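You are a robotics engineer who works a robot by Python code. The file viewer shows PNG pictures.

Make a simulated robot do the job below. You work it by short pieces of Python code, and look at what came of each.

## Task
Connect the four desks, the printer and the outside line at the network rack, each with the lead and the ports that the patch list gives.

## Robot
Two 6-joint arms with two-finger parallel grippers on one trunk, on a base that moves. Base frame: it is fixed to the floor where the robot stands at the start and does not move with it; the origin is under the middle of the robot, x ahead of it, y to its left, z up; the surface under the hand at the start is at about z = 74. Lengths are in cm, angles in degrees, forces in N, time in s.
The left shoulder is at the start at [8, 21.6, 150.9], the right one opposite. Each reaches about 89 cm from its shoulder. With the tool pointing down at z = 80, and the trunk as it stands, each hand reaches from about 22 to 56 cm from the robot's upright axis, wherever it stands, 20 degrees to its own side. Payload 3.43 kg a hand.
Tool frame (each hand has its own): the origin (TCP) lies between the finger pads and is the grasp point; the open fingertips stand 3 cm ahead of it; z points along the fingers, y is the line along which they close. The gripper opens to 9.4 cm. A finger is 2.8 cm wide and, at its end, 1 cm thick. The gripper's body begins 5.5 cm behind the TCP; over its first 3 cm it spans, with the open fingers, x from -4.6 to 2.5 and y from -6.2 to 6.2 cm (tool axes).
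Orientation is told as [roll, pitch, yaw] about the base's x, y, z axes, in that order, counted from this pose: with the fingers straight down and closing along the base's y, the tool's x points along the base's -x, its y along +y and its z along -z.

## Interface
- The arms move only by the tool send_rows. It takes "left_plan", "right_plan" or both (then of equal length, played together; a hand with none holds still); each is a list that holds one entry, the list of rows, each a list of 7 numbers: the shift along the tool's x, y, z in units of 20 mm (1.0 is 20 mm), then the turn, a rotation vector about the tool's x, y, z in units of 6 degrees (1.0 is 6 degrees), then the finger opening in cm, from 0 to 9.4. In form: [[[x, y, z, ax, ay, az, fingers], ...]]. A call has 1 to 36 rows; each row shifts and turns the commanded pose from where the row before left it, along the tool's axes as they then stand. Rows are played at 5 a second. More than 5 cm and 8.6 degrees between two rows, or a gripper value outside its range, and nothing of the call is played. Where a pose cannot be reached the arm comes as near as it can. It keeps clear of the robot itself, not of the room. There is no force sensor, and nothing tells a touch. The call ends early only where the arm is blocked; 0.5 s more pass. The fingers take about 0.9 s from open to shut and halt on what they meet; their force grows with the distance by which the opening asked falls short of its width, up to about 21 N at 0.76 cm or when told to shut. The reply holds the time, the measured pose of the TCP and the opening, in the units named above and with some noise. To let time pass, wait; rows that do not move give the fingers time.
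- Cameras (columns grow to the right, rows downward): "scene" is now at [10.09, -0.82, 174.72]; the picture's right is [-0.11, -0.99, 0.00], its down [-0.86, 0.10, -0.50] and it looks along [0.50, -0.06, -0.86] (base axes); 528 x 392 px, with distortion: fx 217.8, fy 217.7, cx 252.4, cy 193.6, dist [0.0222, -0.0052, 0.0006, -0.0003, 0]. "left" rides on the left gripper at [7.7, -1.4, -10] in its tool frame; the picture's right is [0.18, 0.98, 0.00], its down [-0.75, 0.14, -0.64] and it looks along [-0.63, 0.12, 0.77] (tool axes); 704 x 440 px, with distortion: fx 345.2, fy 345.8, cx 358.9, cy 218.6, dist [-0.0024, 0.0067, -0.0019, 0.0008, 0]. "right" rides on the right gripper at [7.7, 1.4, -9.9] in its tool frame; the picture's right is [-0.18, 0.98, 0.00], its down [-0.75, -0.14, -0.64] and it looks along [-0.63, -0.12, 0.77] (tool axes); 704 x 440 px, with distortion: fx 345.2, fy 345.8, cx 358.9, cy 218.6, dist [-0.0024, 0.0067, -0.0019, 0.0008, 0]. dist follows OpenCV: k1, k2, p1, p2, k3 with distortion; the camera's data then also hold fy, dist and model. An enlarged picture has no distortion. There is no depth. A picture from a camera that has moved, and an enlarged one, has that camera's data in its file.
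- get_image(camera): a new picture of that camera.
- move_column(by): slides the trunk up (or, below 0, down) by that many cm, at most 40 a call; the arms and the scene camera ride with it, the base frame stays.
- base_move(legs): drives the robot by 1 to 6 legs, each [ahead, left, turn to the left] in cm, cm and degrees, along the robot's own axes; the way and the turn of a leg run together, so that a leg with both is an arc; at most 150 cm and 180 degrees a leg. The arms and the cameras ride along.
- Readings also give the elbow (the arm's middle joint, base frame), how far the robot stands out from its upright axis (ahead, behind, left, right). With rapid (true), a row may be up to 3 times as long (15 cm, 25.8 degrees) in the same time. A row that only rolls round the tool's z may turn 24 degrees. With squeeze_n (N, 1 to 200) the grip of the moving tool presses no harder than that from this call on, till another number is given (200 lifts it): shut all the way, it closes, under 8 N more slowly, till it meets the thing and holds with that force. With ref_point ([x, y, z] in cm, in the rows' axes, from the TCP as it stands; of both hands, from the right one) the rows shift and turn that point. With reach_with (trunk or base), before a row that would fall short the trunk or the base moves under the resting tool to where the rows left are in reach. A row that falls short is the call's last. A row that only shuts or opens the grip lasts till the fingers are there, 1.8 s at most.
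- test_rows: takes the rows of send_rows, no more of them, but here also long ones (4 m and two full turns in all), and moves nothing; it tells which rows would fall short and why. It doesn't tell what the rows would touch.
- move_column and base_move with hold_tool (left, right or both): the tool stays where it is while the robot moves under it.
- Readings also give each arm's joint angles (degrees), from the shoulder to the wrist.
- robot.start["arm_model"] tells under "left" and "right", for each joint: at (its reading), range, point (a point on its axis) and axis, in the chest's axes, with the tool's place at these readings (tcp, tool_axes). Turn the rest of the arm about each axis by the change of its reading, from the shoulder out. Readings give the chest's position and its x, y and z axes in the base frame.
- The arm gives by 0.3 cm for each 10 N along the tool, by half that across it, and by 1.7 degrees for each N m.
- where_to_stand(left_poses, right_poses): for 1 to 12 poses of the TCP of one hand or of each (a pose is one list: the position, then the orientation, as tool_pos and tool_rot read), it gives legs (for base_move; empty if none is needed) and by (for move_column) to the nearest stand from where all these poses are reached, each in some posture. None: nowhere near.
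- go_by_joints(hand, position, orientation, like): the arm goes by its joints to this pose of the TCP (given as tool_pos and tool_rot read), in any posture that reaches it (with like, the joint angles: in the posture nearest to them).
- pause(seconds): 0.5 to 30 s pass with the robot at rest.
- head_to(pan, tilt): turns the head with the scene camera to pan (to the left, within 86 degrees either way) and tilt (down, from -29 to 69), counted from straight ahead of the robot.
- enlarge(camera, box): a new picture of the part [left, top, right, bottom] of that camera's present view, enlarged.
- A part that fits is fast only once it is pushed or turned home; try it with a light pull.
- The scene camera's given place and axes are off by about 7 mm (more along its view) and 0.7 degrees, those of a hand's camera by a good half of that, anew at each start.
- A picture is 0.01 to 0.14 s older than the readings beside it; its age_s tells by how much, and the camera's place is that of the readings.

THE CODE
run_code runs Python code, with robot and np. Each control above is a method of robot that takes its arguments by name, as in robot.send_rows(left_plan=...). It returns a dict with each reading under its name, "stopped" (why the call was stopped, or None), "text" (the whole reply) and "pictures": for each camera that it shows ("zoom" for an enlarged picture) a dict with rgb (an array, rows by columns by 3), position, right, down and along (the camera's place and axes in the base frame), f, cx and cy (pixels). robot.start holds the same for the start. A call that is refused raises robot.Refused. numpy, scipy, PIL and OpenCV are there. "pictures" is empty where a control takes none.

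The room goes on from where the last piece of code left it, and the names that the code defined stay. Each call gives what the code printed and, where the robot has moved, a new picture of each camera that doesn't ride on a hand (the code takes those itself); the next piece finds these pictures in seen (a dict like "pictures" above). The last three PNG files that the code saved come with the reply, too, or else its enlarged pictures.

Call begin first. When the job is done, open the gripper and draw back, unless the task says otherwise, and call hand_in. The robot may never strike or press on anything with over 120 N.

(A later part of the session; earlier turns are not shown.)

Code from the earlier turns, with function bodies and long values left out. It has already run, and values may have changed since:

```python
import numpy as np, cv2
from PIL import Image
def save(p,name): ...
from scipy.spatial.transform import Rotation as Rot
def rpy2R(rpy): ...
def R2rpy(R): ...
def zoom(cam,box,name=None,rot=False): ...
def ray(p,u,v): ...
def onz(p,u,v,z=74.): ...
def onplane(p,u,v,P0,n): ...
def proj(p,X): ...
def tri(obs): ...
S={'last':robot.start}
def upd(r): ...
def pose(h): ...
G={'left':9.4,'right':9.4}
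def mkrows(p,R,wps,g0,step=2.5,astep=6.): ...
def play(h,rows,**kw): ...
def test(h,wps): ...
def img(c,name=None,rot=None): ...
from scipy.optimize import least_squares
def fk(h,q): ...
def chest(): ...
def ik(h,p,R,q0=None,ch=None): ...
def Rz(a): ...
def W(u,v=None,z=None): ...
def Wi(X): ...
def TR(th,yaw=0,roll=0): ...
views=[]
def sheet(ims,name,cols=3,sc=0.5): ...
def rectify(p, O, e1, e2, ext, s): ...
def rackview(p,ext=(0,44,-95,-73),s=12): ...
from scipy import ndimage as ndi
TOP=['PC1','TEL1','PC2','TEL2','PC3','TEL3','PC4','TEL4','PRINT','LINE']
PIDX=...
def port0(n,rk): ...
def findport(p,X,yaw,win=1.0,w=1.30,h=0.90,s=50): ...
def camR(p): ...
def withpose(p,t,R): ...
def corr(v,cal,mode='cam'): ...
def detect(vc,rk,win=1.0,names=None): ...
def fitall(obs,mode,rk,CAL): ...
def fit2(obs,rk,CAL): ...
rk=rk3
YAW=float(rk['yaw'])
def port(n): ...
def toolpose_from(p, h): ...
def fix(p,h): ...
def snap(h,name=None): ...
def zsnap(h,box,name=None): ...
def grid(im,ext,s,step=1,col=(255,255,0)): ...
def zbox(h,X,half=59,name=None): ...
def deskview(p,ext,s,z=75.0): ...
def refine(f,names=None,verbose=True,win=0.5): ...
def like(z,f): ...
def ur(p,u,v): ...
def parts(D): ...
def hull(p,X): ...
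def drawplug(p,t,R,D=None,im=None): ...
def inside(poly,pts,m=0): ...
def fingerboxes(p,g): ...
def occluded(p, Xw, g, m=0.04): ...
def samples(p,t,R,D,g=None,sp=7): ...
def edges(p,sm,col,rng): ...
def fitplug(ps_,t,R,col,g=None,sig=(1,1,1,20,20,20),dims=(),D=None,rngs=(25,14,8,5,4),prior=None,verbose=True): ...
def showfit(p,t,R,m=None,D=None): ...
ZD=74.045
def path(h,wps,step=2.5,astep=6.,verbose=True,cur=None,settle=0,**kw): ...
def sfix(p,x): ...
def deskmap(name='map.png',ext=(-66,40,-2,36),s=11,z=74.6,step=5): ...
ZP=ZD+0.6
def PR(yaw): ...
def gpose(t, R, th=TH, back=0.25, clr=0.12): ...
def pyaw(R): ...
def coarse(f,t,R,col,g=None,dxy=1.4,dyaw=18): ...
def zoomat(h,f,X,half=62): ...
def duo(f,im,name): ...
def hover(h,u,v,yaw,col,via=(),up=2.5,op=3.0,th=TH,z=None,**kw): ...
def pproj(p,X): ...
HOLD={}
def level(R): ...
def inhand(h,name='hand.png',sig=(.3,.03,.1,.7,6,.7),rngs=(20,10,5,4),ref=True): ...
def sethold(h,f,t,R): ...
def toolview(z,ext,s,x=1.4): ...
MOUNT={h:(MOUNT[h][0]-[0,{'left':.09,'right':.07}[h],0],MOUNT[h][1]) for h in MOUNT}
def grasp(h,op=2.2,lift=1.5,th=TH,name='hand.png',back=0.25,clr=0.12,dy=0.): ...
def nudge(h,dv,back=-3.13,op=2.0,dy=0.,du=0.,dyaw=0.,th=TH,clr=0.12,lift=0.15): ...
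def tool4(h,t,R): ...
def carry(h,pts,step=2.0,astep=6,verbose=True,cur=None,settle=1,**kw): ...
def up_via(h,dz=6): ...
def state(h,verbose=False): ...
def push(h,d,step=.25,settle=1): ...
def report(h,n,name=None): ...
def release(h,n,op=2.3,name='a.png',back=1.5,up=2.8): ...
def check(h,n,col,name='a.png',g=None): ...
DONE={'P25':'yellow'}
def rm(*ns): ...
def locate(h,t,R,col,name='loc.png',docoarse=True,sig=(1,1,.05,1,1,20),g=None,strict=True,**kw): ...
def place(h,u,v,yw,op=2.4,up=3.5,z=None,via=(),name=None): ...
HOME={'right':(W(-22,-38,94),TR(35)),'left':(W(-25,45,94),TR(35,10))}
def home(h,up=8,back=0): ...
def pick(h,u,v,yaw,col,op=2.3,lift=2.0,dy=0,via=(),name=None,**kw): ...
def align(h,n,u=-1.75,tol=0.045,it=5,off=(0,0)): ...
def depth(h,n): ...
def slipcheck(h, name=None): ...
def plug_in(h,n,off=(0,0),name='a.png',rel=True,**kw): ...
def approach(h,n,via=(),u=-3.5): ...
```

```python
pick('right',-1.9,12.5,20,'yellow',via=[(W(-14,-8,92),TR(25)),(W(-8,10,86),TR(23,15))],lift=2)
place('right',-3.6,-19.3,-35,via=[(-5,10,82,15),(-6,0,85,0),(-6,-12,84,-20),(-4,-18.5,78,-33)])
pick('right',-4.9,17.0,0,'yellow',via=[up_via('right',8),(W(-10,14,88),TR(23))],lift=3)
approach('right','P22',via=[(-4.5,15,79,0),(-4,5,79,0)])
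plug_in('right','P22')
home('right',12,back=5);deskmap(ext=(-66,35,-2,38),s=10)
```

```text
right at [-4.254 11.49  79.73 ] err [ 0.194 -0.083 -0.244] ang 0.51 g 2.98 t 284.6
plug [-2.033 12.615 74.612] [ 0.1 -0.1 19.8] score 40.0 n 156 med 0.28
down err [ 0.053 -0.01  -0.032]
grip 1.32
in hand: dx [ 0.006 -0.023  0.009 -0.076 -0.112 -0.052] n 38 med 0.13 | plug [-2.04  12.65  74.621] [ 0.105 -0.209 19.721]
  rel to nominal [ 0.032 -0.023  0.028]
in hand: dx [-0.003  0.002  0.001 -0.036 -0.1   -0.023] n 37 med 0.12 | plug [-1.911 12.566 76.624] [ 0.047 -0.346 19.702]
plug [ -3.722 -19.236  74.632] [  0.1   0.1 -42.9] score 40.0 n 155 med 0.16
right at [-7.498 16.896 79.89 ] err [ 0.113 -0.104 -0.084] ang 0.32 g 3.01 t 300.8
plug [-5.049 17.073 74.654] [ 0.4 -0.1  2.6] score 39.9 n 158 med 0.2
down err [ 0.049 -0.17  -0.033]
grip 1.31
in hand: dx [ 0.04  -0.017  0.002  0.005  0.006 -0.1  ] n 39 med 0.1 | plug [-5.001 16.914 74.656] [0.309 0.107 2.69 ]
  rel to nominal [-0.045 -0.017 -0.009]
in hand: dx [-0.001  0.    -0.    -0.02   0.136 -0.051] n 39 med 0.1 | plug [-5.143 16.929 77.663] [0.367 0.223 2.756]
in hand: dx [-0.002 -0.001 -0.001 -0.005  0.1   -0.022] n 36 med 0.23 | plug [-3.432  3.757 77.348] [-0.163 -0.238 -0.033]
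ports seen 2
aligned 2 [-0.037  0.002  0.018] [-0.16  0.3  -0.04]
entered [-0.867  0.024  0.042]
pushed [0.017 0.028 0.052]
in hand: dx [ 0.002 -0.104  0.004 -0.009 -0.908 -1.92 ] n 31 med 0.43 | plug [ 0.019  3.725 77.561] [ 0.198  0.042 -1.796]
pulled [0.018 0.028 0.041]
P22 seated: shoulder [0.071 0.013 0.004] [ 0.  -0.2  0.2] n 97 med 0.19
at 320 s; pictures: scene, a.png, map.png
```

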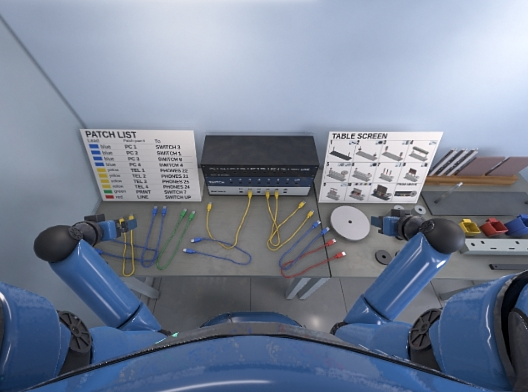

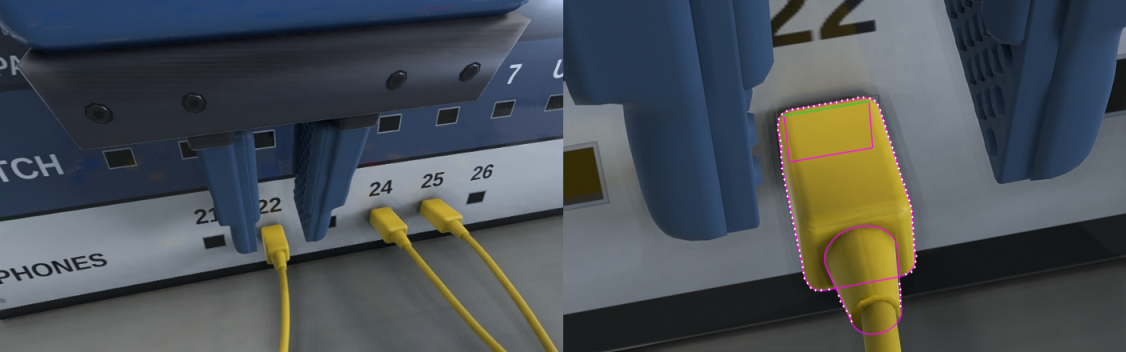

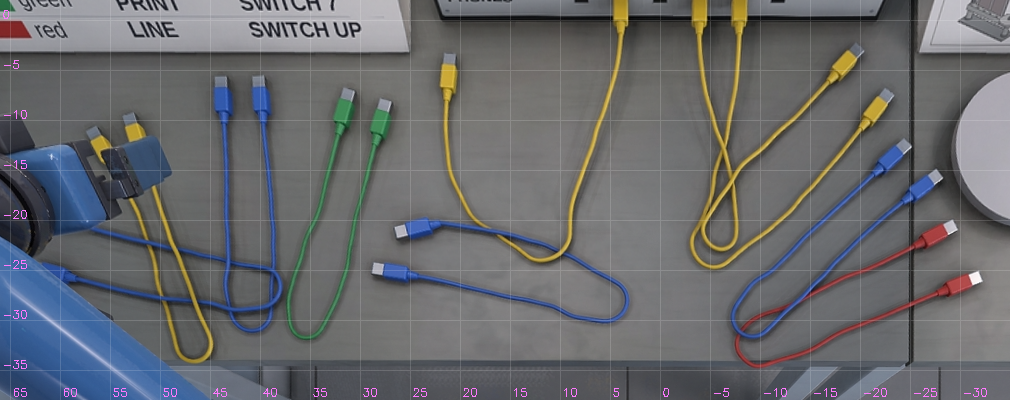

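```python
path('left',[(W(-22,30,98),TR(35,0)),(W(-16,-4,100),TR(35,-10))],step=3.5,verbose=False)
deskmap('a.png',ext=(-68,-24,6,37),s=24)
path('left',[(W(-22,30,98),TR(35,0)),HOME['left']],step=3.5,verbose=False)
deskmap('b.png',ext=(-30,2,14,35),s=24)
```

```text
at 327 s; pictures: scene, a.png, b.png
```

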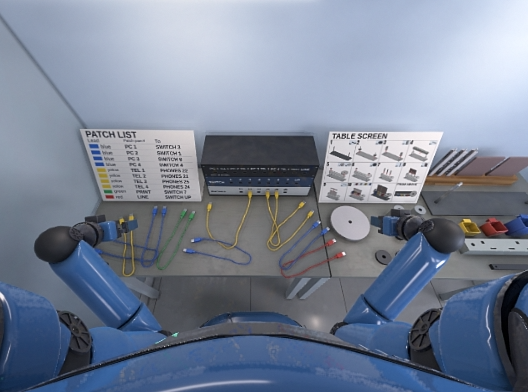

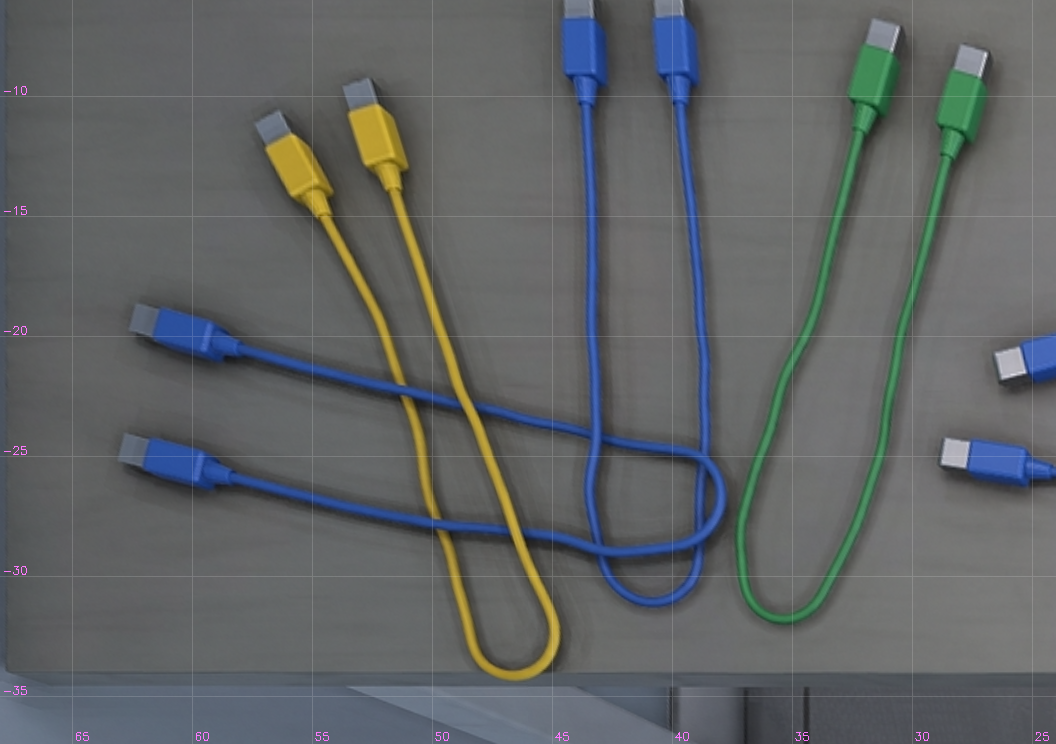

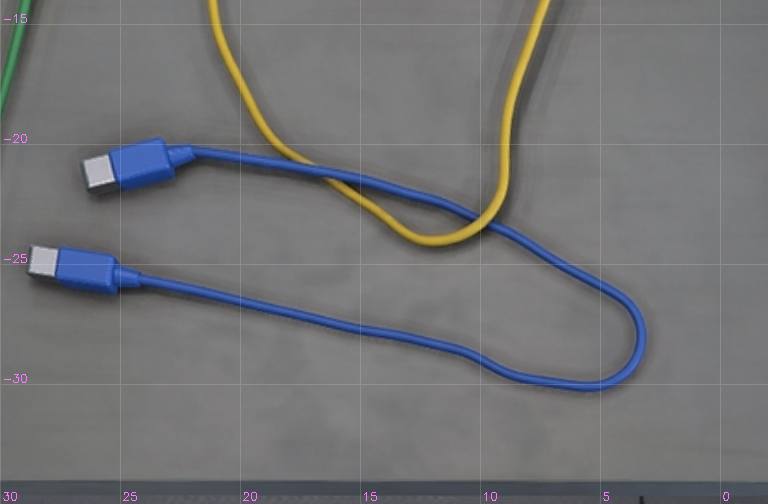

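```python
def cpose(u,v,yaw,th=12,clr=0.06,ahead=0.7):
    # tool pose for a cable lying at (u,v): lowest finger corner 'ahead' behind that point
    Rt=TR(th,yaw);lc=Rt@[1.4,0,3]
    return W(u,v,ZD+clr)-PR(yaw)[:,0]*ahead-lc,Rt
p,Rt=cpose(-27.8,2.9,0)
w=[(W(-26,-5,90),TR(20),2.5),(p+[0,0,3],Rt,2.5)];print(test('right',w))
path('right',w,step=3.5,settle=1)
f=refine(snap('right'));ext=(-9,3,22,34)
Image.fromarray(grid(deskview(f,ext,45,ZD+.2),ext,45,1)).save('a.png')
```

```text
every row is in reach
right at [-27.809   3.099  80.17 ] err [-0.055  0.199 -0.161] ang 0.09 g 2.5 t 330.0
no ports
at 330 s; pictures: scene, a.png
```

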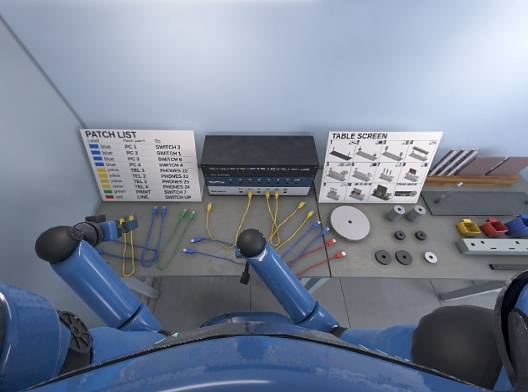

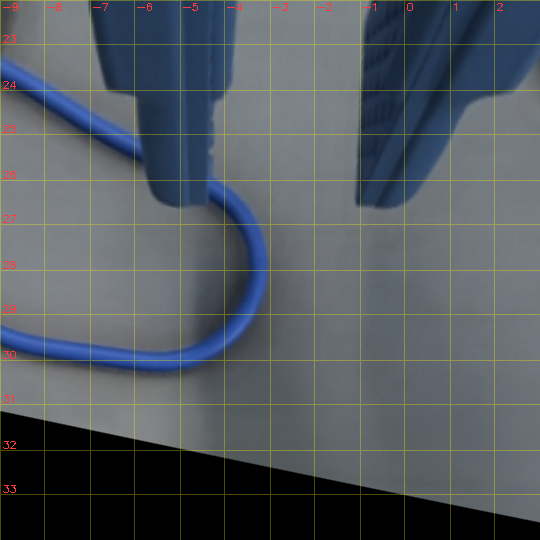

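```python
p,Rt=cpose(-27.9,3.3,0,th=8,ahead=1.3,clr=0.1)
path('right',[(p+[0,0,1.5],Rt,2.8),(p,Rt,2.8)],step=.7,settle=1)
r=play('right',[[0,0,0,0,0,0,0.]]);print(r['right_grip_width'])
d=Rz(YAW)
path('right',[(p+[0,0,1.6],Rt),(p+d@[-1.5,-9,2],Rt)],step=.8,settle=1)
deskmap('a.png',ext=(-32,18,10,36),s=14)
path('right',[(p+d@[-3,-20,2],Rt)],step=.8,settle=1)
deskmap('b.png',ext=(-32,18,0,36),s=14)
```

```text
right at [-27.904   3.293  77.47 ] err [ 0.327 -0.007  0.159] ang 0.24 g 2.77 t 331.5
0.29
right at [-29.916  -5.67   79.31 ] err [-0.185  0.03  -0.001] ang 0.2 g 0.29 t 335.7
right at [-31.122 -16.838  79.24 ] err [ 0.109 -0.138 -0.071] ang 0.2 g 0.29 t 338.9
at 339 s; pictures: scene, a.png, b.png
```

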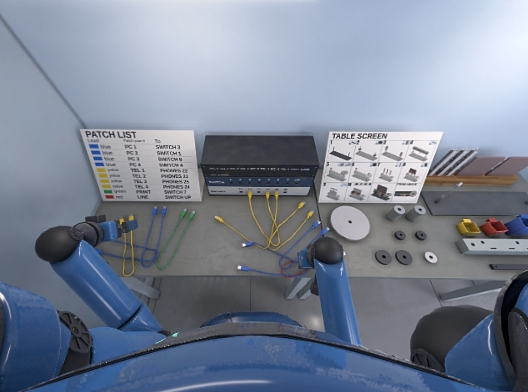

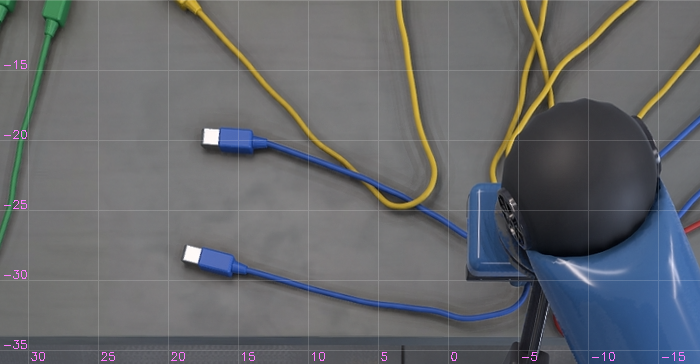

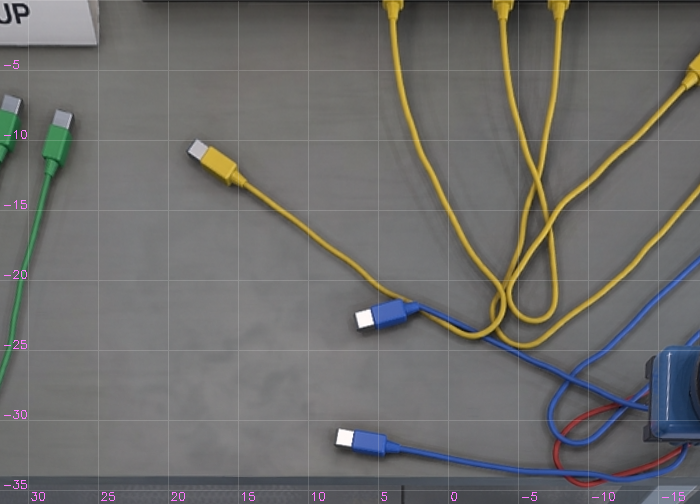

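```python
pick('left',-11.2,17.2,55,'yellow',via=[(W(-18,22,88),TR(25,30))],lift=2,name='hand.png')
carry('left',[(-6,22,79,40),(-6,27,82,40)],step=1.0)
deskmap('a.png',ext=(-32,18,0,36),s=14)
```

```text
left at [-12.798  15.131  80.05 ] err [-0.043  0.151  0.076] ang 0.28 g 2.95 t 342.7
plug [-11.262  17.298  74.704] [-0.2 -0.3 55. ] score 40.0 n 149 med 0.17
down err [0.077 0.039 0.047]
grip 1.29
in hand: dx [-0.064  0.005 -0.034 -0.031  0.032  0.267] n 45 med 0.09 | plug [-11.224  17.193  74.67 ] [-0.042 -0.15  55.04 ]
  rel to nominal [-0.092  0.005 -0.151]
in hand: dx [ 0.011  0.    -0.005 -0.022  0.055  0.025] n 47 med 0.17 | plug [-11.277  17.202  76.595] [-0.063 -0.058 55.149]
left at [-8.047 25.191 84.92 ] err [-0.025 -0.119 -0.061] ang 0.28 g 1.29 t 349.8
at 350 s; pictures: scene, hand.png, a.png
```

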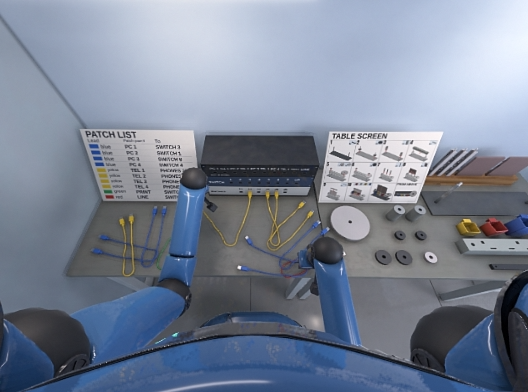

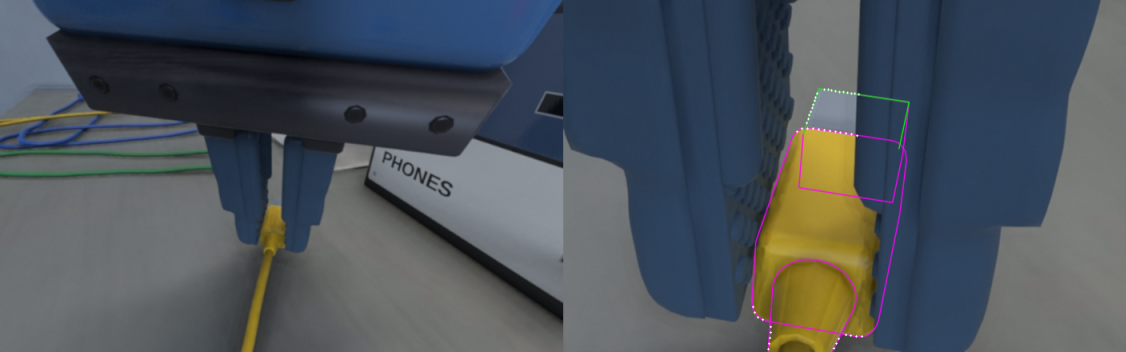

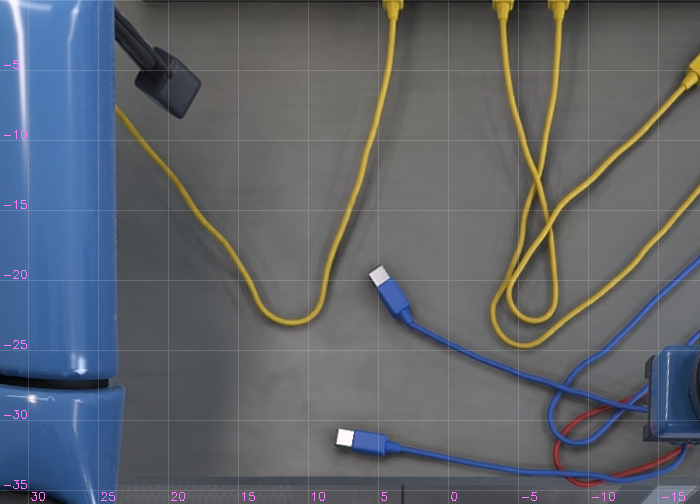

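```python
place('left',-4.6,22.3,25,via=[(-5.5,24,78,30)])
p,Rt=pose('right');d=Rz(YAW)
path('right',[(p+d@[2.5,0,0],Rt),(p+d@[2.5,0,-1.0],Rt)],step=.8,settle=1)
play('right',[[0,0,0,0,0,0,2.0]]);play('right',[[0,0,0,0,0,0,2.0]])
path('right',[up_via('right',5)],step=1.2,verbose=False)
home('right',10);home('left',12,back=3)
deskmap('a.png',ext=(-35,35,-2,36),s=11)
for vb,hd in [(18,0),(22,10),(22,20)]:
  ch=(W(-63,vb,128),Rz(YAW+hd));print(vb,hd)
  for h,u,v,z,yw in [('right',-10.3,52.6,ZP,20),('right',-6,40,ZP,0),('right',-8,28,ZP,-12),('right',0,7.6,77.5,0),('left',-11.7,56.3,ZP,30),('left',-4,16.5,ZP,10),('left',-20,61,ZP,80)]:
    q,e,pts=ik(h,*gpose(W(u,v,z),PR(yw)),q0=[0,10,0,100,0,-70,0],ch=ch)
    print('  ',h,u,v,q.round(0),round(e,2),'elbow',Wi(pts[3]).round(0),'wrist',Wi(pts[5]).round(0))
print(Wi([*S['last']['robot x, y, heading'][:2],0]))
```

```text
plug [-4.632 22.482 74.625] [-0.1 -0.1 31. ] score 40.0 n 148 med 0.12
right at [-28.556 -16.737  78.3  ] err [0.042 0.075 0.06 ] ang 0.1 g 0.29 t 355.8
['right hand out of reach, approached as far as the arm can: row 2 (row 2: joint 5 at its end (1 is at the shoulder); short by 3.2 cm and 0.0 degrees)']
18 0
   right -10.3 52.6 [-56.  57.   0.  12. -17. -49.  45.] 1.65 elbow [-37.  23. 111.] wrist [-21.  47.  97.]
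   right -6 40 [-49.  42.   0.  42. -18. -69.  53.] 0.0 elbow [-37.  17. 103.] wrist [-17.  40.  96.]
   right -8 28 [-43.  23.   0.  73. -19. -83.  55.] 0.0 elbow [-42.   9.  96.] wrist [-18.  30.  96.]
   right 0 7.6 [-14.  17.   0.  88.  -6. -83.  14.] 0.0 elbow [-41.  -0.  94.] wrist [-11.   8.  99.]
   left -11.7 56.3 [ 18.   1.   0. 104.  -5. -82.  11.] 0.0 elbow [-51.  41.  92.] wrist [-21.  51.  96.]
   left -4 16.5 [-32.  20.   0.  79. -15. -82.  42.] 0.0 elbow [-42.  31.  95.] wrist [-15.  15.  96.]
   left -20 61 [ 18.  -1.   0. 106. -20. -93.  59.] 0.0 elbow [-52.  41.  92.] wrist [-22.  50.  96.]
22 10
   right -10.3 52.6 [-46.  36.   0.  52. -14. -70.  39.] 0.0 elbow [-38.  23. 101.] wrist [-20.  49.  96.]
   right -6 40 [-37.  26.   0.  69. -17. -80.  48.] 0.0 elbow [-38.  16.  97.] wrist [-17.  40.  96.]
   right -8 28 [-30.  12.   0.  89. -18. -87.  51.] 0.0 elbow [-43.  10.  93.] wrist [-18.  30.  96.]
   right 0 7.6 [  2.  10.   0.  98.  -3. -85.   7.] 0.0 elbow [-42.   3.  93.] wrist [-11.   8.  99.]
   left -11.7 56.3 [ -1.   5.   0.  99.  -8. -82.  20.] 0.0 elbow [-52.  46.  92.] wrist [-21.  51.  96.]
   left -4 16.5 [-44.  31.   0.  62. -16. -76.  46.] 0.0 elbow [-41.  32.  99.] wrist [-15.  15.  96.]
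   left -20 61 [ -1.   3.   0. 101. -22. -96.  67.] 0.0 elbow [-53.  46.  92.] wrist [-22.  50.  96.]
22 20
   right -10.3 52.6 [-38.  28.   0.  65. -14. -76.  39.] 0.0 elbow [-37.  22.  98.] wrist [-20.  49.  96.]
   right -6 40 [-29.  19.   0.  80. -17. -84.  48.] 0.0 elbow [-38.  16.  95.] wrist [-17.  40.  96.]
   right -8 28 [-21.   6.   0.  98. -18. -89.  51.] 0.0 elbow [-42.   9.  92.] wrist [-18.  30.  96.]
   right 0 7.6 [ 15.   4.   0. 105.  -2. -86.   5.] 0.0 elbow [-42.   5.  92.] wrist [-11.   8.  99.]
   left -11.7 56.3 [-12.  11.   0.  91.  -8. -81.  22.] 0.0 elbow [-52.  46.  93.] wrist [-21.  51.  96.]
   left -4 16.5 [-52.  39.   0.  47. -16. -70.  46.] 0.0 elbow [-41.  31. 102.] wrist [-15.  15.  96.]
   left -20 61 [-12.   9.   0.  93. -22. -95.  69.] 0.0 elbow [-53.  46.  93.] wrist [-22.  50.  96.]
[-64.056   2.573   0.   ]
at 362 s; pictures: scene, a.png
```

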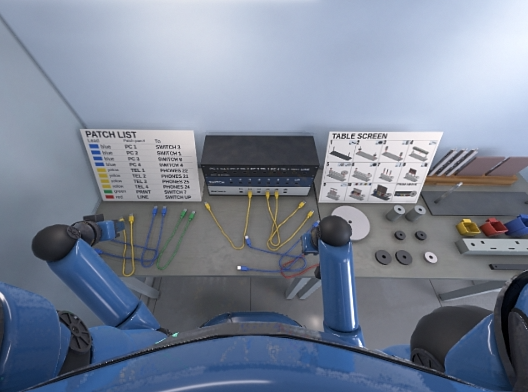

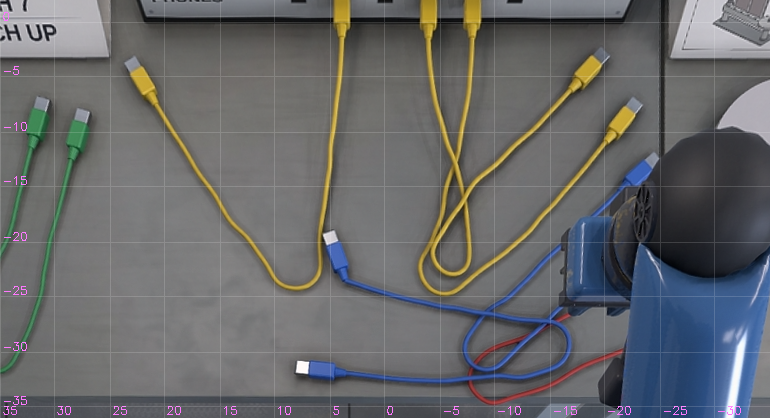

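```python
def bpose():
    x,y,hd=S['last']['robot x, y, heading'];return Wi([x,y,0])[:2],hd-YAW
def base_to(u,v,hd,**kw):
    x,y,h0=S['last']['robot x, y, heading'];d=Rz(-h0)@(W(u,v,0)-[x,y,0]);dh=hd+YAW-h0
    legs=[[float(d[0]),float(d[1]),0]]
    if abs(dh)>1.5: legs.append([0,0,float(dh)])
    r=upd(robot.base_move(legs=legs,**kw));print('base',bpose(),r['stopped'],[l for l in r['text'].split('\n') if 'bump' in l or 'short' in l]);return r
p,Rt=pose('right');path('right',[(p,TR(30)),(W(-20,-15,94),TR(35))],step=3.5)
path('left',[(W(-20,24,96),TR(35,0))],step=3.5)
base_to(-63.5,22,10)
print(Wi(pose('left')[0]),Wi(pose('right')[0]))
path('left',[(W(-24,52,98),TR(35,10))],step=3.5)
```

```text
right at [-20.08  -14.981  94.05 ] err [-0.08   0.019  0.05 ] ang 0.2 g 2.01 t 364.3
left at [-19.729  24.206  96.14 ] err [0.271 0.206 0.14 ] ang 0.55 g 2.4 t 366.1
base (array([-63.648,  22.433]), 9.807403360909337) None []
[-23.465  50.823  96.1  ] [-17.182  12.134  94.   ]
left at [-23.74   51.939  97.93 ] err [ 0.26  -0.061 -0.07 ] ang 0.45 g 2.4 t 369.4
at 369 s; pictures: scene
```

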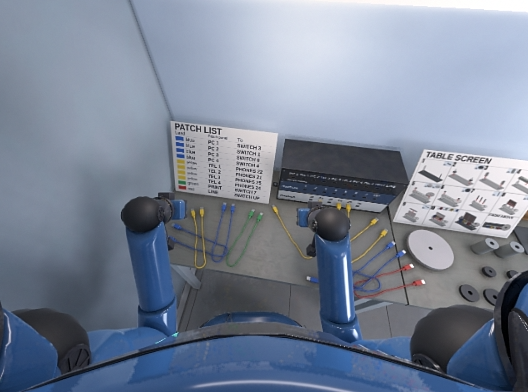

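```python
w=[(W(-22,54,104),TR(50,10)),(W(-20,56,116),TR(70,12))]
q,e,pts=ik('left',*w[-1]);print(q,e,Wi(pts[3]),Wi(pts[5]),test('left',w))
path('left',w,step=3.5)
pick('right',-10.5,52.7,18,'yellow',via=[(W(-17,30,90),TR(25,10)),(W(-14,48,85),TR(23,18))],lift=3,name='hand.png')
```

```text
[ 10.867  12.065   0.    147.     10.304 -90.97   -3.13 ] 4.128050944514667 [-48.988  48.935  94.248] [-35.14   54.188 122.58 ] left hand would fall short: row 1, 2 (row 1: joint 3 at its end (1 is at the shoulder); short by 3.4 cm and 8.0 degrees; the last pose is in reach with the trunk moved by 15.0 cm; with reach_with the robot looks for a place from which the rows are in reach)
['left hand out of reach, approached as far as the arm can: row 2 (row 2: joint 3 at its end (1 is at the shoulder); short by 1.1 cm and 3.0 degrees)']
left at [-22.72   52.933 100.87 ] err [ -2.72   -3.067 -15.13 ] ang 27.64 g 2.4 t 370.1
right hand would fall short: row 3, 4 (row 3: the arm would meet the other arm; short by 4.3 cm and 0.0 degrees; the last pose is in reach with the trunk moved by 5.0 cm; with reach_with the robot looks for a place from which the rows are in reach)
Traceback (most recent call last):
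  File "code54", line 5, in <module>
    pick('right',-10.5,52.7,18,'yellow',via=[(W(-17,30,90),TR(25,10)),(W(-14,48,85),TR(23,18))],lift=3,name='hand.png')
    ~~~~^^^^^^^^^^^^^^^^^^^^^^^^^^^^^^^^^^^^^^^^^^^^^^^^^^^^^^^^^^^^^^^^^^^^^^^^^^^^^^^^^^^^^^^^^^^^^^^^^^^^^^^^^^^^^^^
  File "code43", line 3, in pick
    hover(h,u,v,yaw,col,via=via,name=None,**kw);grasp(h,op=op,lift=lift,dy=dy,name=name or 'hand.png')
    ~~~~~^^^^^^^^^^^^^^^^^^^^^^^^^^^^^^^^^^^^^^
  File "code26", line 52, in hover
    if 'every row' not in tx: print(tx);raise RuntimeError('reach')
                                        ^^^^^^^^^^^^^^^^^^^^^^^^^^^
RuntimeError: reach
at 370 s; pictures: scene
```

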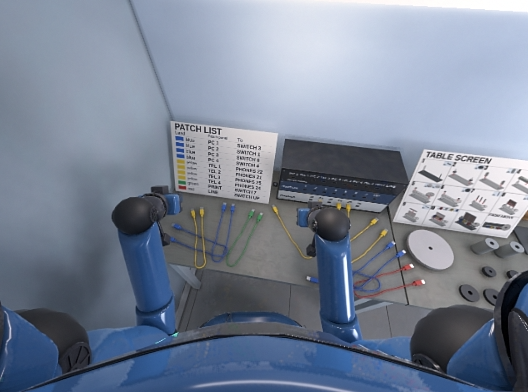

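```python
def go(h,wps,step=3.5,**kw):
    tx=test(h,wps)
    if 'every row' not in tx: print(tx);raise RuntimeError('reach')
    return path(h,wps,step=step,verbose=False,**kw)
pick('left',-10.5,52.7,18,'yellow',via=[(W(-18,51,92),TR(30,15))],lift=3,name='hand.png')
place('left',-6.2,35.7,-15,via=[(-10,50,81,10),(-8,38,81,-15)],name='a.png')
```

```text
left at [-13.03   51.682  80.05 ] err [ 0.048 -0.18   0.076] ang 0.34 g 2.95 t 372.8
plug [-10.949  52.425  74.638] [-0.7  0.1 17.4] score 40.0 n 157 med 0.21
down err [-0.011 -0.131  0.004]
grip 1.27
in hand: dx [ 0.158 -0.002 -0.016 -0.103  0.048  0.106] n 43 med 0.28 | plug [-10.765  52.369  74.622] [-0.222  0.099 17.799]
  rel to nominal [ 0.224 -0.002 -0.024]
in hand: dx [ 0.011 -0.    -0.006 -0.053  0.021  0.028] n 42 med 0.25 | plug [-10.777  52.42   77.526] [-0.237  0.128 17.765]
plug [-6.213 35.76  74.709] [ -0.4  -0.1 -16.3] score 40.0 n 149 med 0.24
at 383 s; pictures: scene, hand.png, a.png
```

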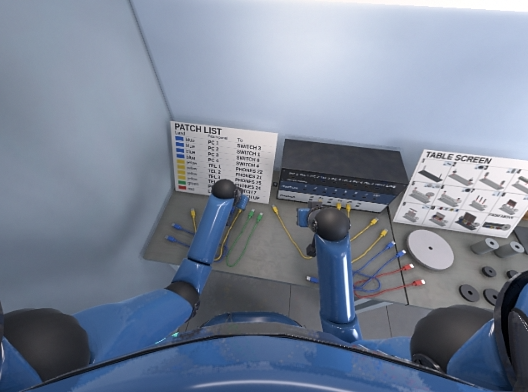

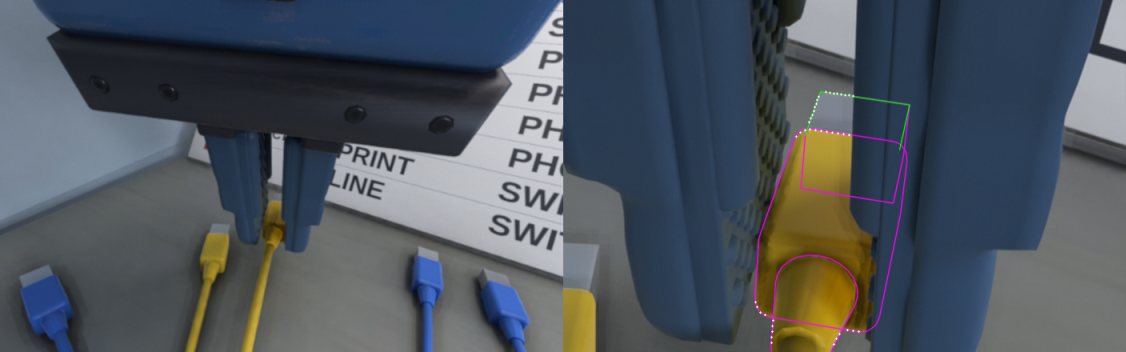

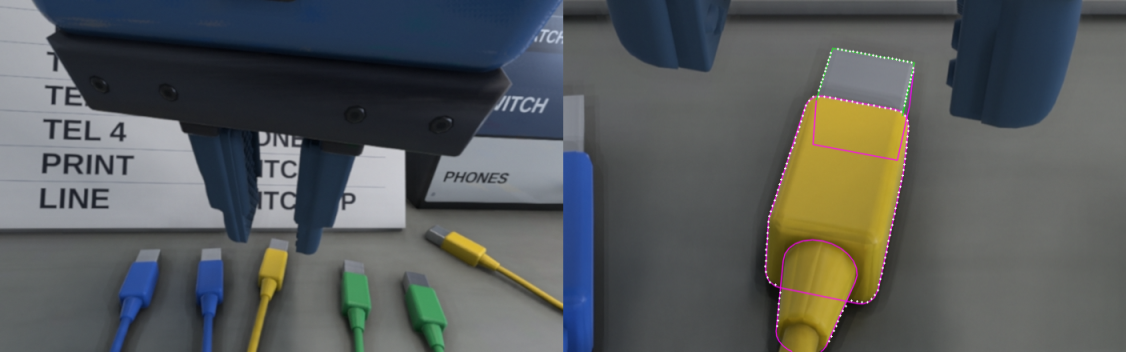

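```python
go('left',[up_via('left',8),(W(-24,56,97),TR(33,15))])
pick('right',-6.2,35.8,-16,'yellow',via=[(W(-16,28,90),TR(25,-5))],lift=3)
carry('right',[(-8,33,82,-15),(-11,29,84,-20)])
deskmap('a.png',ext=(-68,-20,2,37),s=18)
```

```text
right at [-8.851 36.718 80.15 ] err [-0.045  0.171  0.176] ang 0.3 g 2.98 t 389.1
plug [-6.236 35.711 74.664] [  0.7  -0.1 -16. ] score 39.9 n 153 med 0.17
down err [ 0.078 -0.078  0.051]
grip 1.27
in hand: dx [ 0.005 -0.03  -0.006  0.045  0.098 -0.287] n 40 med 0.1 | plug [-6.254 35.629 74.658] [ -0.039   0.031 -16.157]
  rel to nominal [-0.094 -0.03  -0.049]
in hand: dx [-0.001  0.001 -0.001 -0.006 -0.025 -0.041] n 40 med 0.12 | plug [-6.266 35.517 77.598] [ -0.057  -0.003 -16.182]
right at [-13.36   29.753  86.83 ] err [ 0.096 -0.158 -0.045] ang 0.28 g 1.27 t 394.9
at 395 s; pictures: scene, a.png
```

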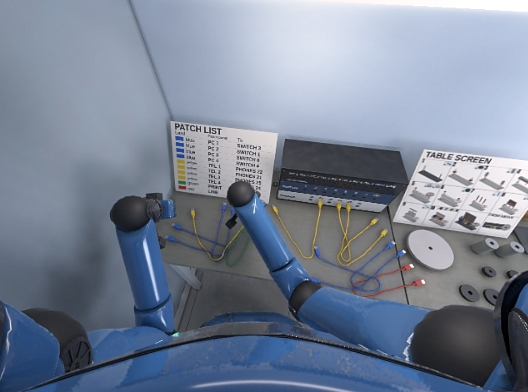

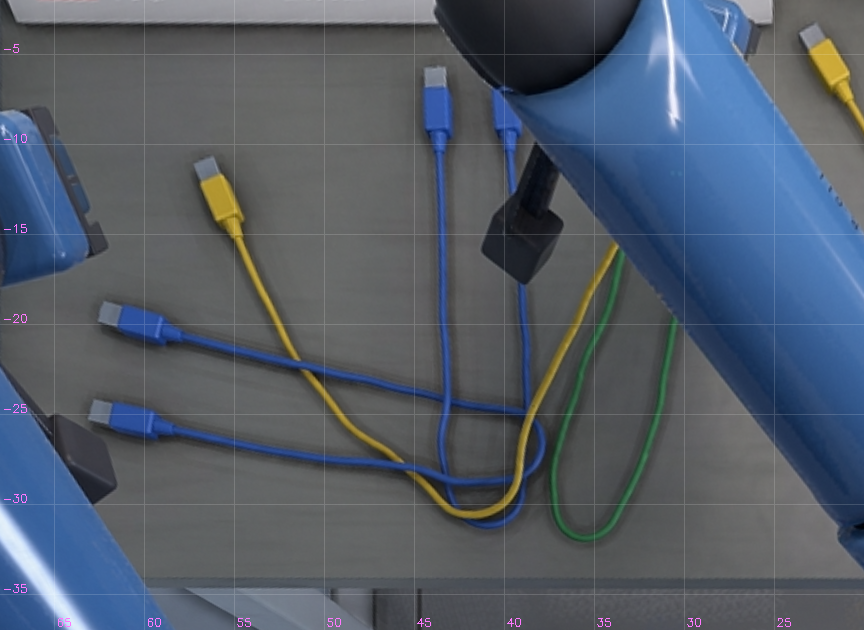

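```python
carry('right',[(-13,28,84,-20)],verbose=False)
pick('left',-19.6,61.3,76,'blue',via=[(W(-23,56,88),TR(25,50))],lift=3)
place('left',-6.5,47.6,15,via=[(-17,59,80,65),(-10,52,80,35)])
pick('left',-24.9,61.8,78,'blue',via=[up_via('left',4),(W(-22,56,86),TR(25,60))],lift=3)
place('left',-9.5,51.5,25,via=[(-21,60,80,65),(-13,54,80,38)])
go('left',[up_via('left',8),(W(-24,56,97),TR(33,15))])
deskmap('a.png',ext=(-68,-20,2,37),s=18)
```

```text
left at [-20.2    58.892  79.96 ] err [ 0.056  0.223 -0.014] ang 0.44 g 2.99 t 398.7
plug [-19.943  61.072  74.656] [-0.5 -0.1 74.4] score 40.0 n 157 med 0.21
down err [ 0.185 -0.026  0.036]
grip 1.3
in hand: dx [ 0.06  -0.    -0.077 -0.013 -0.08  -0.028] n 43 med 0.18 | plug [-19.909  61.125  74.58 ] [-0.092 -0.322 74.288]
  rel to nominal [-0.177 -0.    -0.003]
in hand: dx [ 0.014  0.001 -0.008 -0.02   0.118  0.005] n 42 med 0.27 | plug [-20.067  61.075  77.867] [-0.147 -0.209 74.287]
plug [-6.624 47.742 74.634] [-0.4  0.1 14.8] score 39.9 n 155 med 0.26
left at [-25.538  59.11   80.07 ] err [-0.075 -0.039  0.096] ang 0.51 g 2.98 t 412.0
plug [-25.315  61.636  74.646] [-0.4 -0.1 80.6] score 40.0 n 150 med 0.25
down err [0.029 0.016 0.069]
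grip 1.28
in hand: dx [-0.051  0.019 -0.011  0.045 -0.539  0.473] n 43 med 0.19 | plug [-25.32   61.586  74.635] [-0.124 -0.337 81.085]
  rel to nominal [-0.083  0.019 -0.064]
in hand: dx [ 0.023  0.001 -0.009 -0.009 -0.166  0.012] n 44 med 0.43 | plug [-25.249  61.518  77.734] [-0.129 -0.49  81.101]
plug [-9.43  51.662 74.658] [-0.6 -0.2 24.9] score 40.0 n 151 med 0.24
at 424 s; pictures: scene, a.png
```

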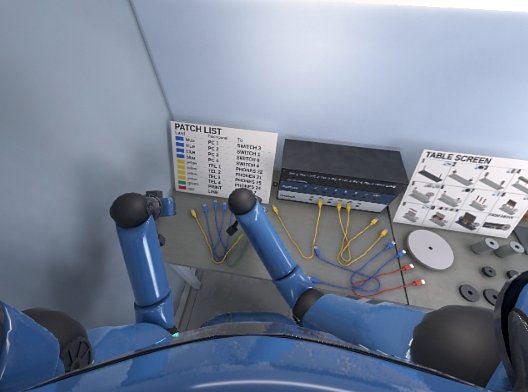

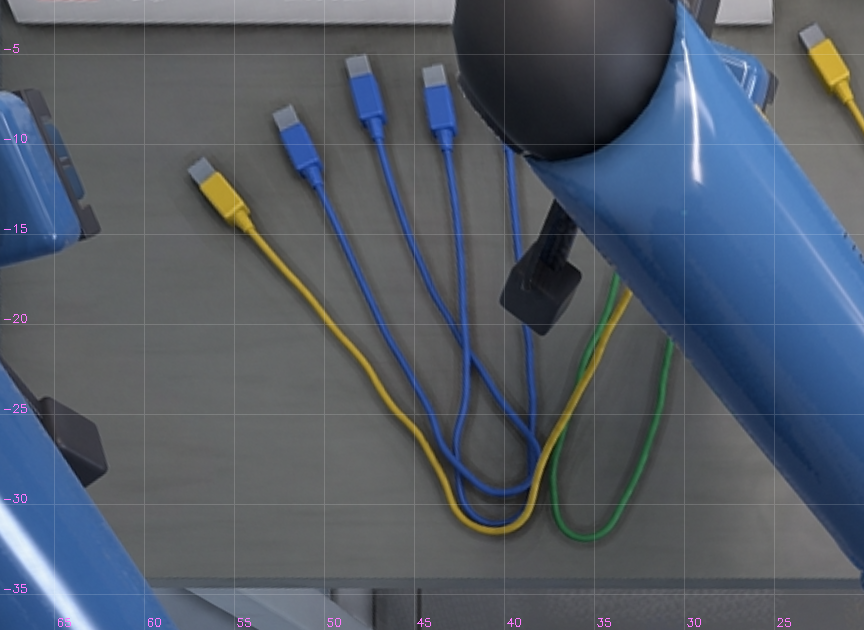

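```python
POLY={'right':[(0,0),(704,0),(670,35),(635,110),(600,150),(560,220),(505,275),(470,297),(435,240),(462,145),(203,186),(240,270),(235,343),(192,336),(66,217),(20,178),(15,75),(0,45)],
      'left':[(25,0),(704,0),(704,10),(650,90),(677,130),(647,200),(603,226),(533,311),(480,343),(447,334),(450,260),(478,197),(238,162),(260,245),(228,297),(192,286),(105,163),(73,117),(50,45)]}
RS=40;REXT=(-22.5,22.5,-95,-74)
stack=[];wts=[]
for v in views:
    h=v['hand'];w=dict(v);w=withpose(w,w['tp']+w['tR']@MOUNT[h][0],w['tR']@MOUNT[h][1])
    w=refine(refine(w,verbose=False),verbose=False)
    if len(detect(w,rk,win=.5))<7: continue
    m=np.ones((440,704),np.uint8)*255;cv2.fillPoly(m,[np.array(POLY[h],np.int32)],0);m=m[::-1,::-1].copy();m[:3]=0;m[-3:]=0;m[:,:3]=0;m[:,-3:]=0
    g=rackview(w,REXT,RS).astype(float).mean(2);mm=rackview(dict(w,rgb=np.dstack([m]*3)),REXT,RS)[...,0]>250
    g=np.sqrt(g);g[~mm]=np.nan;stack.append(g)
st=np.array(stack);med=np.nanmedian(st,0)
for i in range(len(st)):
    ok=np.isfinite(st[i]);d=ndi.gaussian_filter(np.where(ok,st[i]-np.nan_to_num(med),0),40)/np.maximum(ndi.gaussian_filter(ok*1.,40),1e-3);st[i]-=d
REF=np.nan_to_num(np.nanmedian(st,0)).astype(np.float32);print(len(st))
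FE=[('L'+n,port(n)[1],port(n)[2]+2.05,1.3 if n in TOP else 1.0,.8) for n in PIDX]
FE+=[('ph%d'%i,v,77.6,1.1,.8) for i,v in enumerate([19.4,17.4,15.4])]+[('sw%d'%i,v,84.05,1.1,.9) for i,v in enumerate([19.4,17.4,15.4])]+[('pp%d'%i,v,88.8,1.1,.65) for i,v in enumerate([18,16,14,12.4])]
im=np.dstack([np.clip(REF**2*1.3,0,255).astype(np.uint8)]*3).copy()
def refpx(v,z): return int(round((-v-REXT[0])*RS)),int(round((-z-REXT[2])*RS))
for n,v,z,a,b in FE:
    x,y=refpx(v,z);cv2.rectangle(im,(x-int(a*RS),y-int(b*RS)),(x+int(a*RS),y+int(b*RS)),(255,0,0),2)
Image.fromarray(cv2.resize(im,None,fx=.55,fy=.55,interpolation=cv2.INTER_AREA)).save('a.png')
```

```text
code58:13: RuntimeWarning: All-NaN slice encountered
  st=np.array(stack);med=np.nanmedian(st,0)
code58:16: RuntimeWarning: All-NaN slice encountered
  REF=np.nan_to_num(np.nanmedian(st,0)).astype(np.float32);print(len(st))
20
at 424 s; pictures: a.png
```

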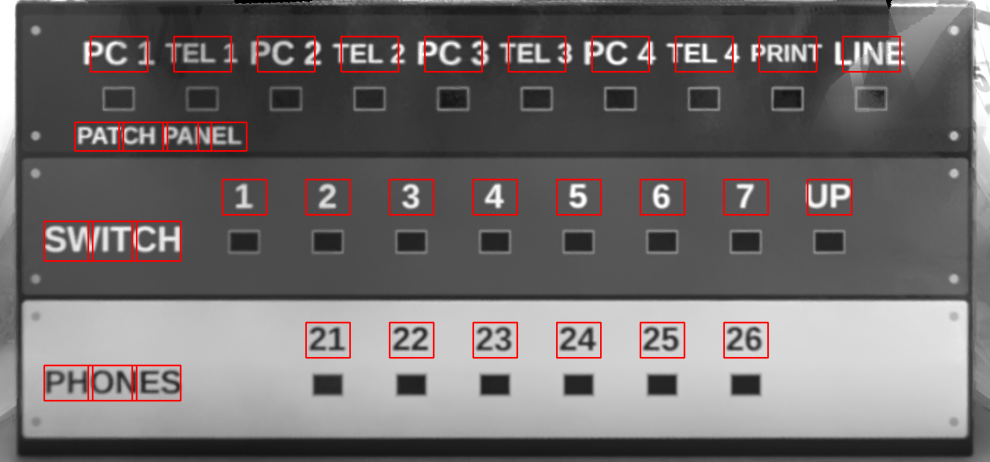

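```python
FE+=[('sc%d%d'%(i,s),s*20.87,z,.45,.45) for i,z in enumerate([93.6,88.85,87.1,82.3,80.6,75.8]) for s in(1,-1)]
def labels(f,win=.5):
    out=[]
    for n,v,z,a,b in FE:
        x,y=refpx(v,z);A,B,M=int(a*RS),int(b*RS),int(win*RS)
        v=-(x/RS+REXT[0]);z=-(y/RS+REXT[2]);X=W(0,v,z)
        if np.dot(X-f['position'],f['along'])<5: continue
        uv=pproj(f,X[None])[0]
        if not(15<uv[0]<689 and 15<uv[1]<330) or np.linalg.norm(X-f['position'])>45: continue
        T=REF[y-B:y+B,x-A:x+A]
        I=rectify(f,X,-Rz(YAW)[:,1],[0,0,-1.],(-(A+M)/RS,(A+M-.5)/RS,-(B+M)/RS,(B+M-.5)/RS),RS)
        I=ndi.gaussian_filter(np.sqrt(I.astype(np.float32).mean(2)),1.0)
        c=cv2.matchTemplate(I,T,cv2.TM_CCOEFF_NORMED);j,i=np.unravel_index(c.argmax(),c.shape)
        if c[j,i]>.9 and 0<i<c.shape[1]-1 and 0<j<c.shape[0]-1:
            di=.5*(c[j,i-1]-c[j,i+1])/(c[j,i-1]-2*c[j,i]+c[j,i+1]);dj=.5*(c[j-1,i]-c[j+1,i])/(c[j-1,i]-2*c[j,i]+c[j+1,i])
            out.append((n,X,pproj(f,W(0,v-(i+di-M)/RS,z-(j+dj-M)/RS)[None])[0]))
    return out
def refine(f,names=None,verbose=True,win=0.5):
    o=[(n,port0(n,rk),uv) for n,uv in detect(f,rk,win=win,names=[n for n in PIDX if n not in DONE])]+labels(f,win)
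    f=dict(f);f['nf']=len(o)
    if len(o)==0:
        if verbose: print('no landmarks')
        return f
    h=f['hand']
    def mk(x):
        w=dict(f);w['tp']=f['tp']+x[:3];w['tR']=Rot.from_rotvec(np.radians(x[3:])).as_matrix()@f['tR']
        return withpose(w,w['tp']+w['tR']@MOUNT[h][0],w['tR']@MOUNT[h][1])
    P=np.array([x[1] for x in o]);U=np.array([x[2] for x in o])
    def fn(x): return np.r_[(pproj(mk(x),P)-U).ravel()/0.2,x[:3]/0.06,x[3:]/0.1]
    s=least_squares(fn,np.zeros(6),loss='soft_l1',f_scale=2)
    if verbose: print('refine',[x[0] for x in o],s.x,'rms',round(0.2*np.sqrt(np.mean(s.fun[:-6]**2)),2))
    return mk(s.x)
for i in (3,4,14):
    v=views[i];h=v['hand'];refine(withpose(v,v['tp']+v['tR']@MOUNT[h][0],v['tR']@MOUNT[h][1]))
def both(wl,wr,step=2.5,astep=6):
    # waypoint lists of equal length, played together
    cur={h:pose(h) for h in('left','right')};rows={'left':[],'right':[]}
    for a,b in zip(wl,wr):
        n=max(len(mkrows(*cur[h],[w],G[h],step,astep)[0]) for h,w in(('left',a),('right',b)))
        for h,w in(('left',a),('right',b)):
            p,R=cur[h];rv=Rot.from_matrix(R.T@w[1]).as_rotvec()
            sub=[(p+(w[0]-p)*k/n,R@Rot.from_rotvec(rv*k/n).as_matrix()) for k in range(1,n+1)]
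            rows[h]+=mkrows(p,R,sub,G[h],99,99)[0];cur[h]=w[:2]
    for i in range(0,len(rows['left']),36):
        kw=dict(left_plan=[rows['left'][i:i+36]],right_plan=[rows['right'][i:i+36]])
        tx=robot.test_rows(**kw)['text']
        if 'every row' not in tx: print(tx);raise RuntimeError('reach')
        r=upd(robot.send_rows(**kw))
        if r['stopped']: print(r['stopped']);raise RuntimeError('stopped')
def carry2(pl,pr,**kw):
    both([tool4('left',W(u,v,z),PR(y)) for u,v,z,y in pl],[tool4('right',W(u,v,z),PR(y)) for u,v,z,y in pr],**kw)
pick('left',-12.1,56.4,38,'yellow',via=[(W(-19,53,88),TR(25,30))],lift=3)
carry2([(-12,53,86,25),(-11,46,97,10),(-9,28,97,10)],[(-12,28,88,-18),(-11,26,97,-10),(-9,8,97,-10)])
p=zoom('scene',[200,180,400,320],'a.png')
```

```text
refine ['S1', 'S2', 'S3', 'S6', 'P21', 'P23', 'P26', 'LS6', 'LP21', 'LP22', 'LP24', 'LP25', 'LP26', 'ph0', 'ph1', 'ph2', 'sc11', 'sc31', 'sc51'] [ 0.066 -0.036  0.147 -0.021 -0.078 -0.045] rms 0.13
refine ['PC2', 'TEL2', 'PC4', 'TEL4', 'S1', 'S2', 'S3', 'S4', 'S5', 'S6', 'S7', 'P26', 'LPC2', 'LTEL2', 'LPC4', 'LTEL4', 'LS1', 'LS2', 'LS3', 'LS4', 'LS5', 'LS6', 'LS7', 'LP22', 'LP23', 'LP24', 'LP25', 'LP26', 'sw0', 'sw1', 'sw2', 'pp0', 'pp3', 'sc01', 'sc11', 'sc21'] [-0.003  0.058  0.043 -0.005 -0.022 -0.019] rms 0.11
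refine ['TEL3', 'PC4', 'PRINT', 'LINE', 'S1', 'S2', 'S3', 'S4', 'S5', 'S6', 'S7', 'UP', 'P21', 'LTEL1', 'LPC3', 'LTEL3', 'LPC4', 'LLINE', 'LS1', 'LS2', 'LS3', 'LS4', 'LS5', 'LS6', 'LS7', 'LUP', 'LP21', 'LP22', 'LP23', 'ph1', 'ph2', 'sw1', 'sw2', 'pp1', 'pp2', 'pp3'] [ 0.024  0.048 -0.08  -0.011  0.08  -0.08 ] rms 0.1
left at [-14.493  54.712  79.84 ] err [-0.256 -0.019 -0.134] ang 0.41 g 2.97 t 426.7
plug [-12.233  56.16   74.632] [-0.1  0.1 39.9] score 40.0 n 151 med 0.14
down err [ 0.119  0.061 -0.033]
grip 1.27
in hand: dx [ 0.001  0.016 -0.005  0.029  0.156  0.609] n 43 med 0.14 | plug [-12.318  56.261  74.627] [-0.014 -0.083 40.871]
  rel to nominal [-0.138  0.016  0.028]
in hand: dx [ 0.009 -0.    -0.006  0.02   0.179 -0.024] n 44 med 0.22 | plug [-12.165  56.307  77.708] [-0.02   0.078 40.836]
left hand would fall short: row 10 (row 10: joint 5 at its end (1 is at the shoulder); short by 2.3 cm and 3.0 degrees; no clear posture reaches the last pose from here; it does with the base -14.1 cm ahead and -14.1 to the left; with reach_with the robot looks for a place from which the rows are in reach)
right hand would fall short: row 7, 8, 9, 10 (row 7: joint 5 at its end (1 is at the shoulder); short by 1.7 cm and 1.0 degrees; the last pose is in reach with the trunk moved by 5.0 cm; with reach_with the robot looks for a place from which the rows are in reach)
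Traceback (most recent call last):
  File "code59", line 54, in <module>
    carry2([(-12,53,86,25),(-11,46,97,10),(-9,28,97,10)],[(-12,28,88,-18),(-11,26,97,-10),(-9,8,97,-10)])
    ~~~~~~^^^^^^^^^^^^^^^^^^^^^^^^^^^^^^^^^^^^^^^^^^^^^^^^^^^^^^^^^^^^^^^^^^^^^^^^^^^^^^^^^^^^^^^^^^^^^^^
  File "code59", line 52, in carry2
    both([tool4('left',W(u,v,z),PR(y)) for u,v,z,y in pl],[tool4('right',W(u,v,z),PR(y)) for u,v,z,y in pr],**kw)
    ~~~~^^^^^^^^^^^^^^^^^^^^^^^^^^^^^^^^^^^^^^^^^^^^^^^^^^^^^^^^^^^^^^^^^^^^^^^^^^^^^^^^^^^^^^^^^^^^^^^^^^^^^^^^^
  File "code59", line 48, in both
    if 'every row' not in tx: print(tx);raise RuntimeError('reach')
                                        ^^^^^^^^^^^^^^^^^^^^^^^^^^^
RuntimeError: reach
at 431 s; pictures: scene, 808_zoom.png, 817_zoom.png, 820_zoom.png
```

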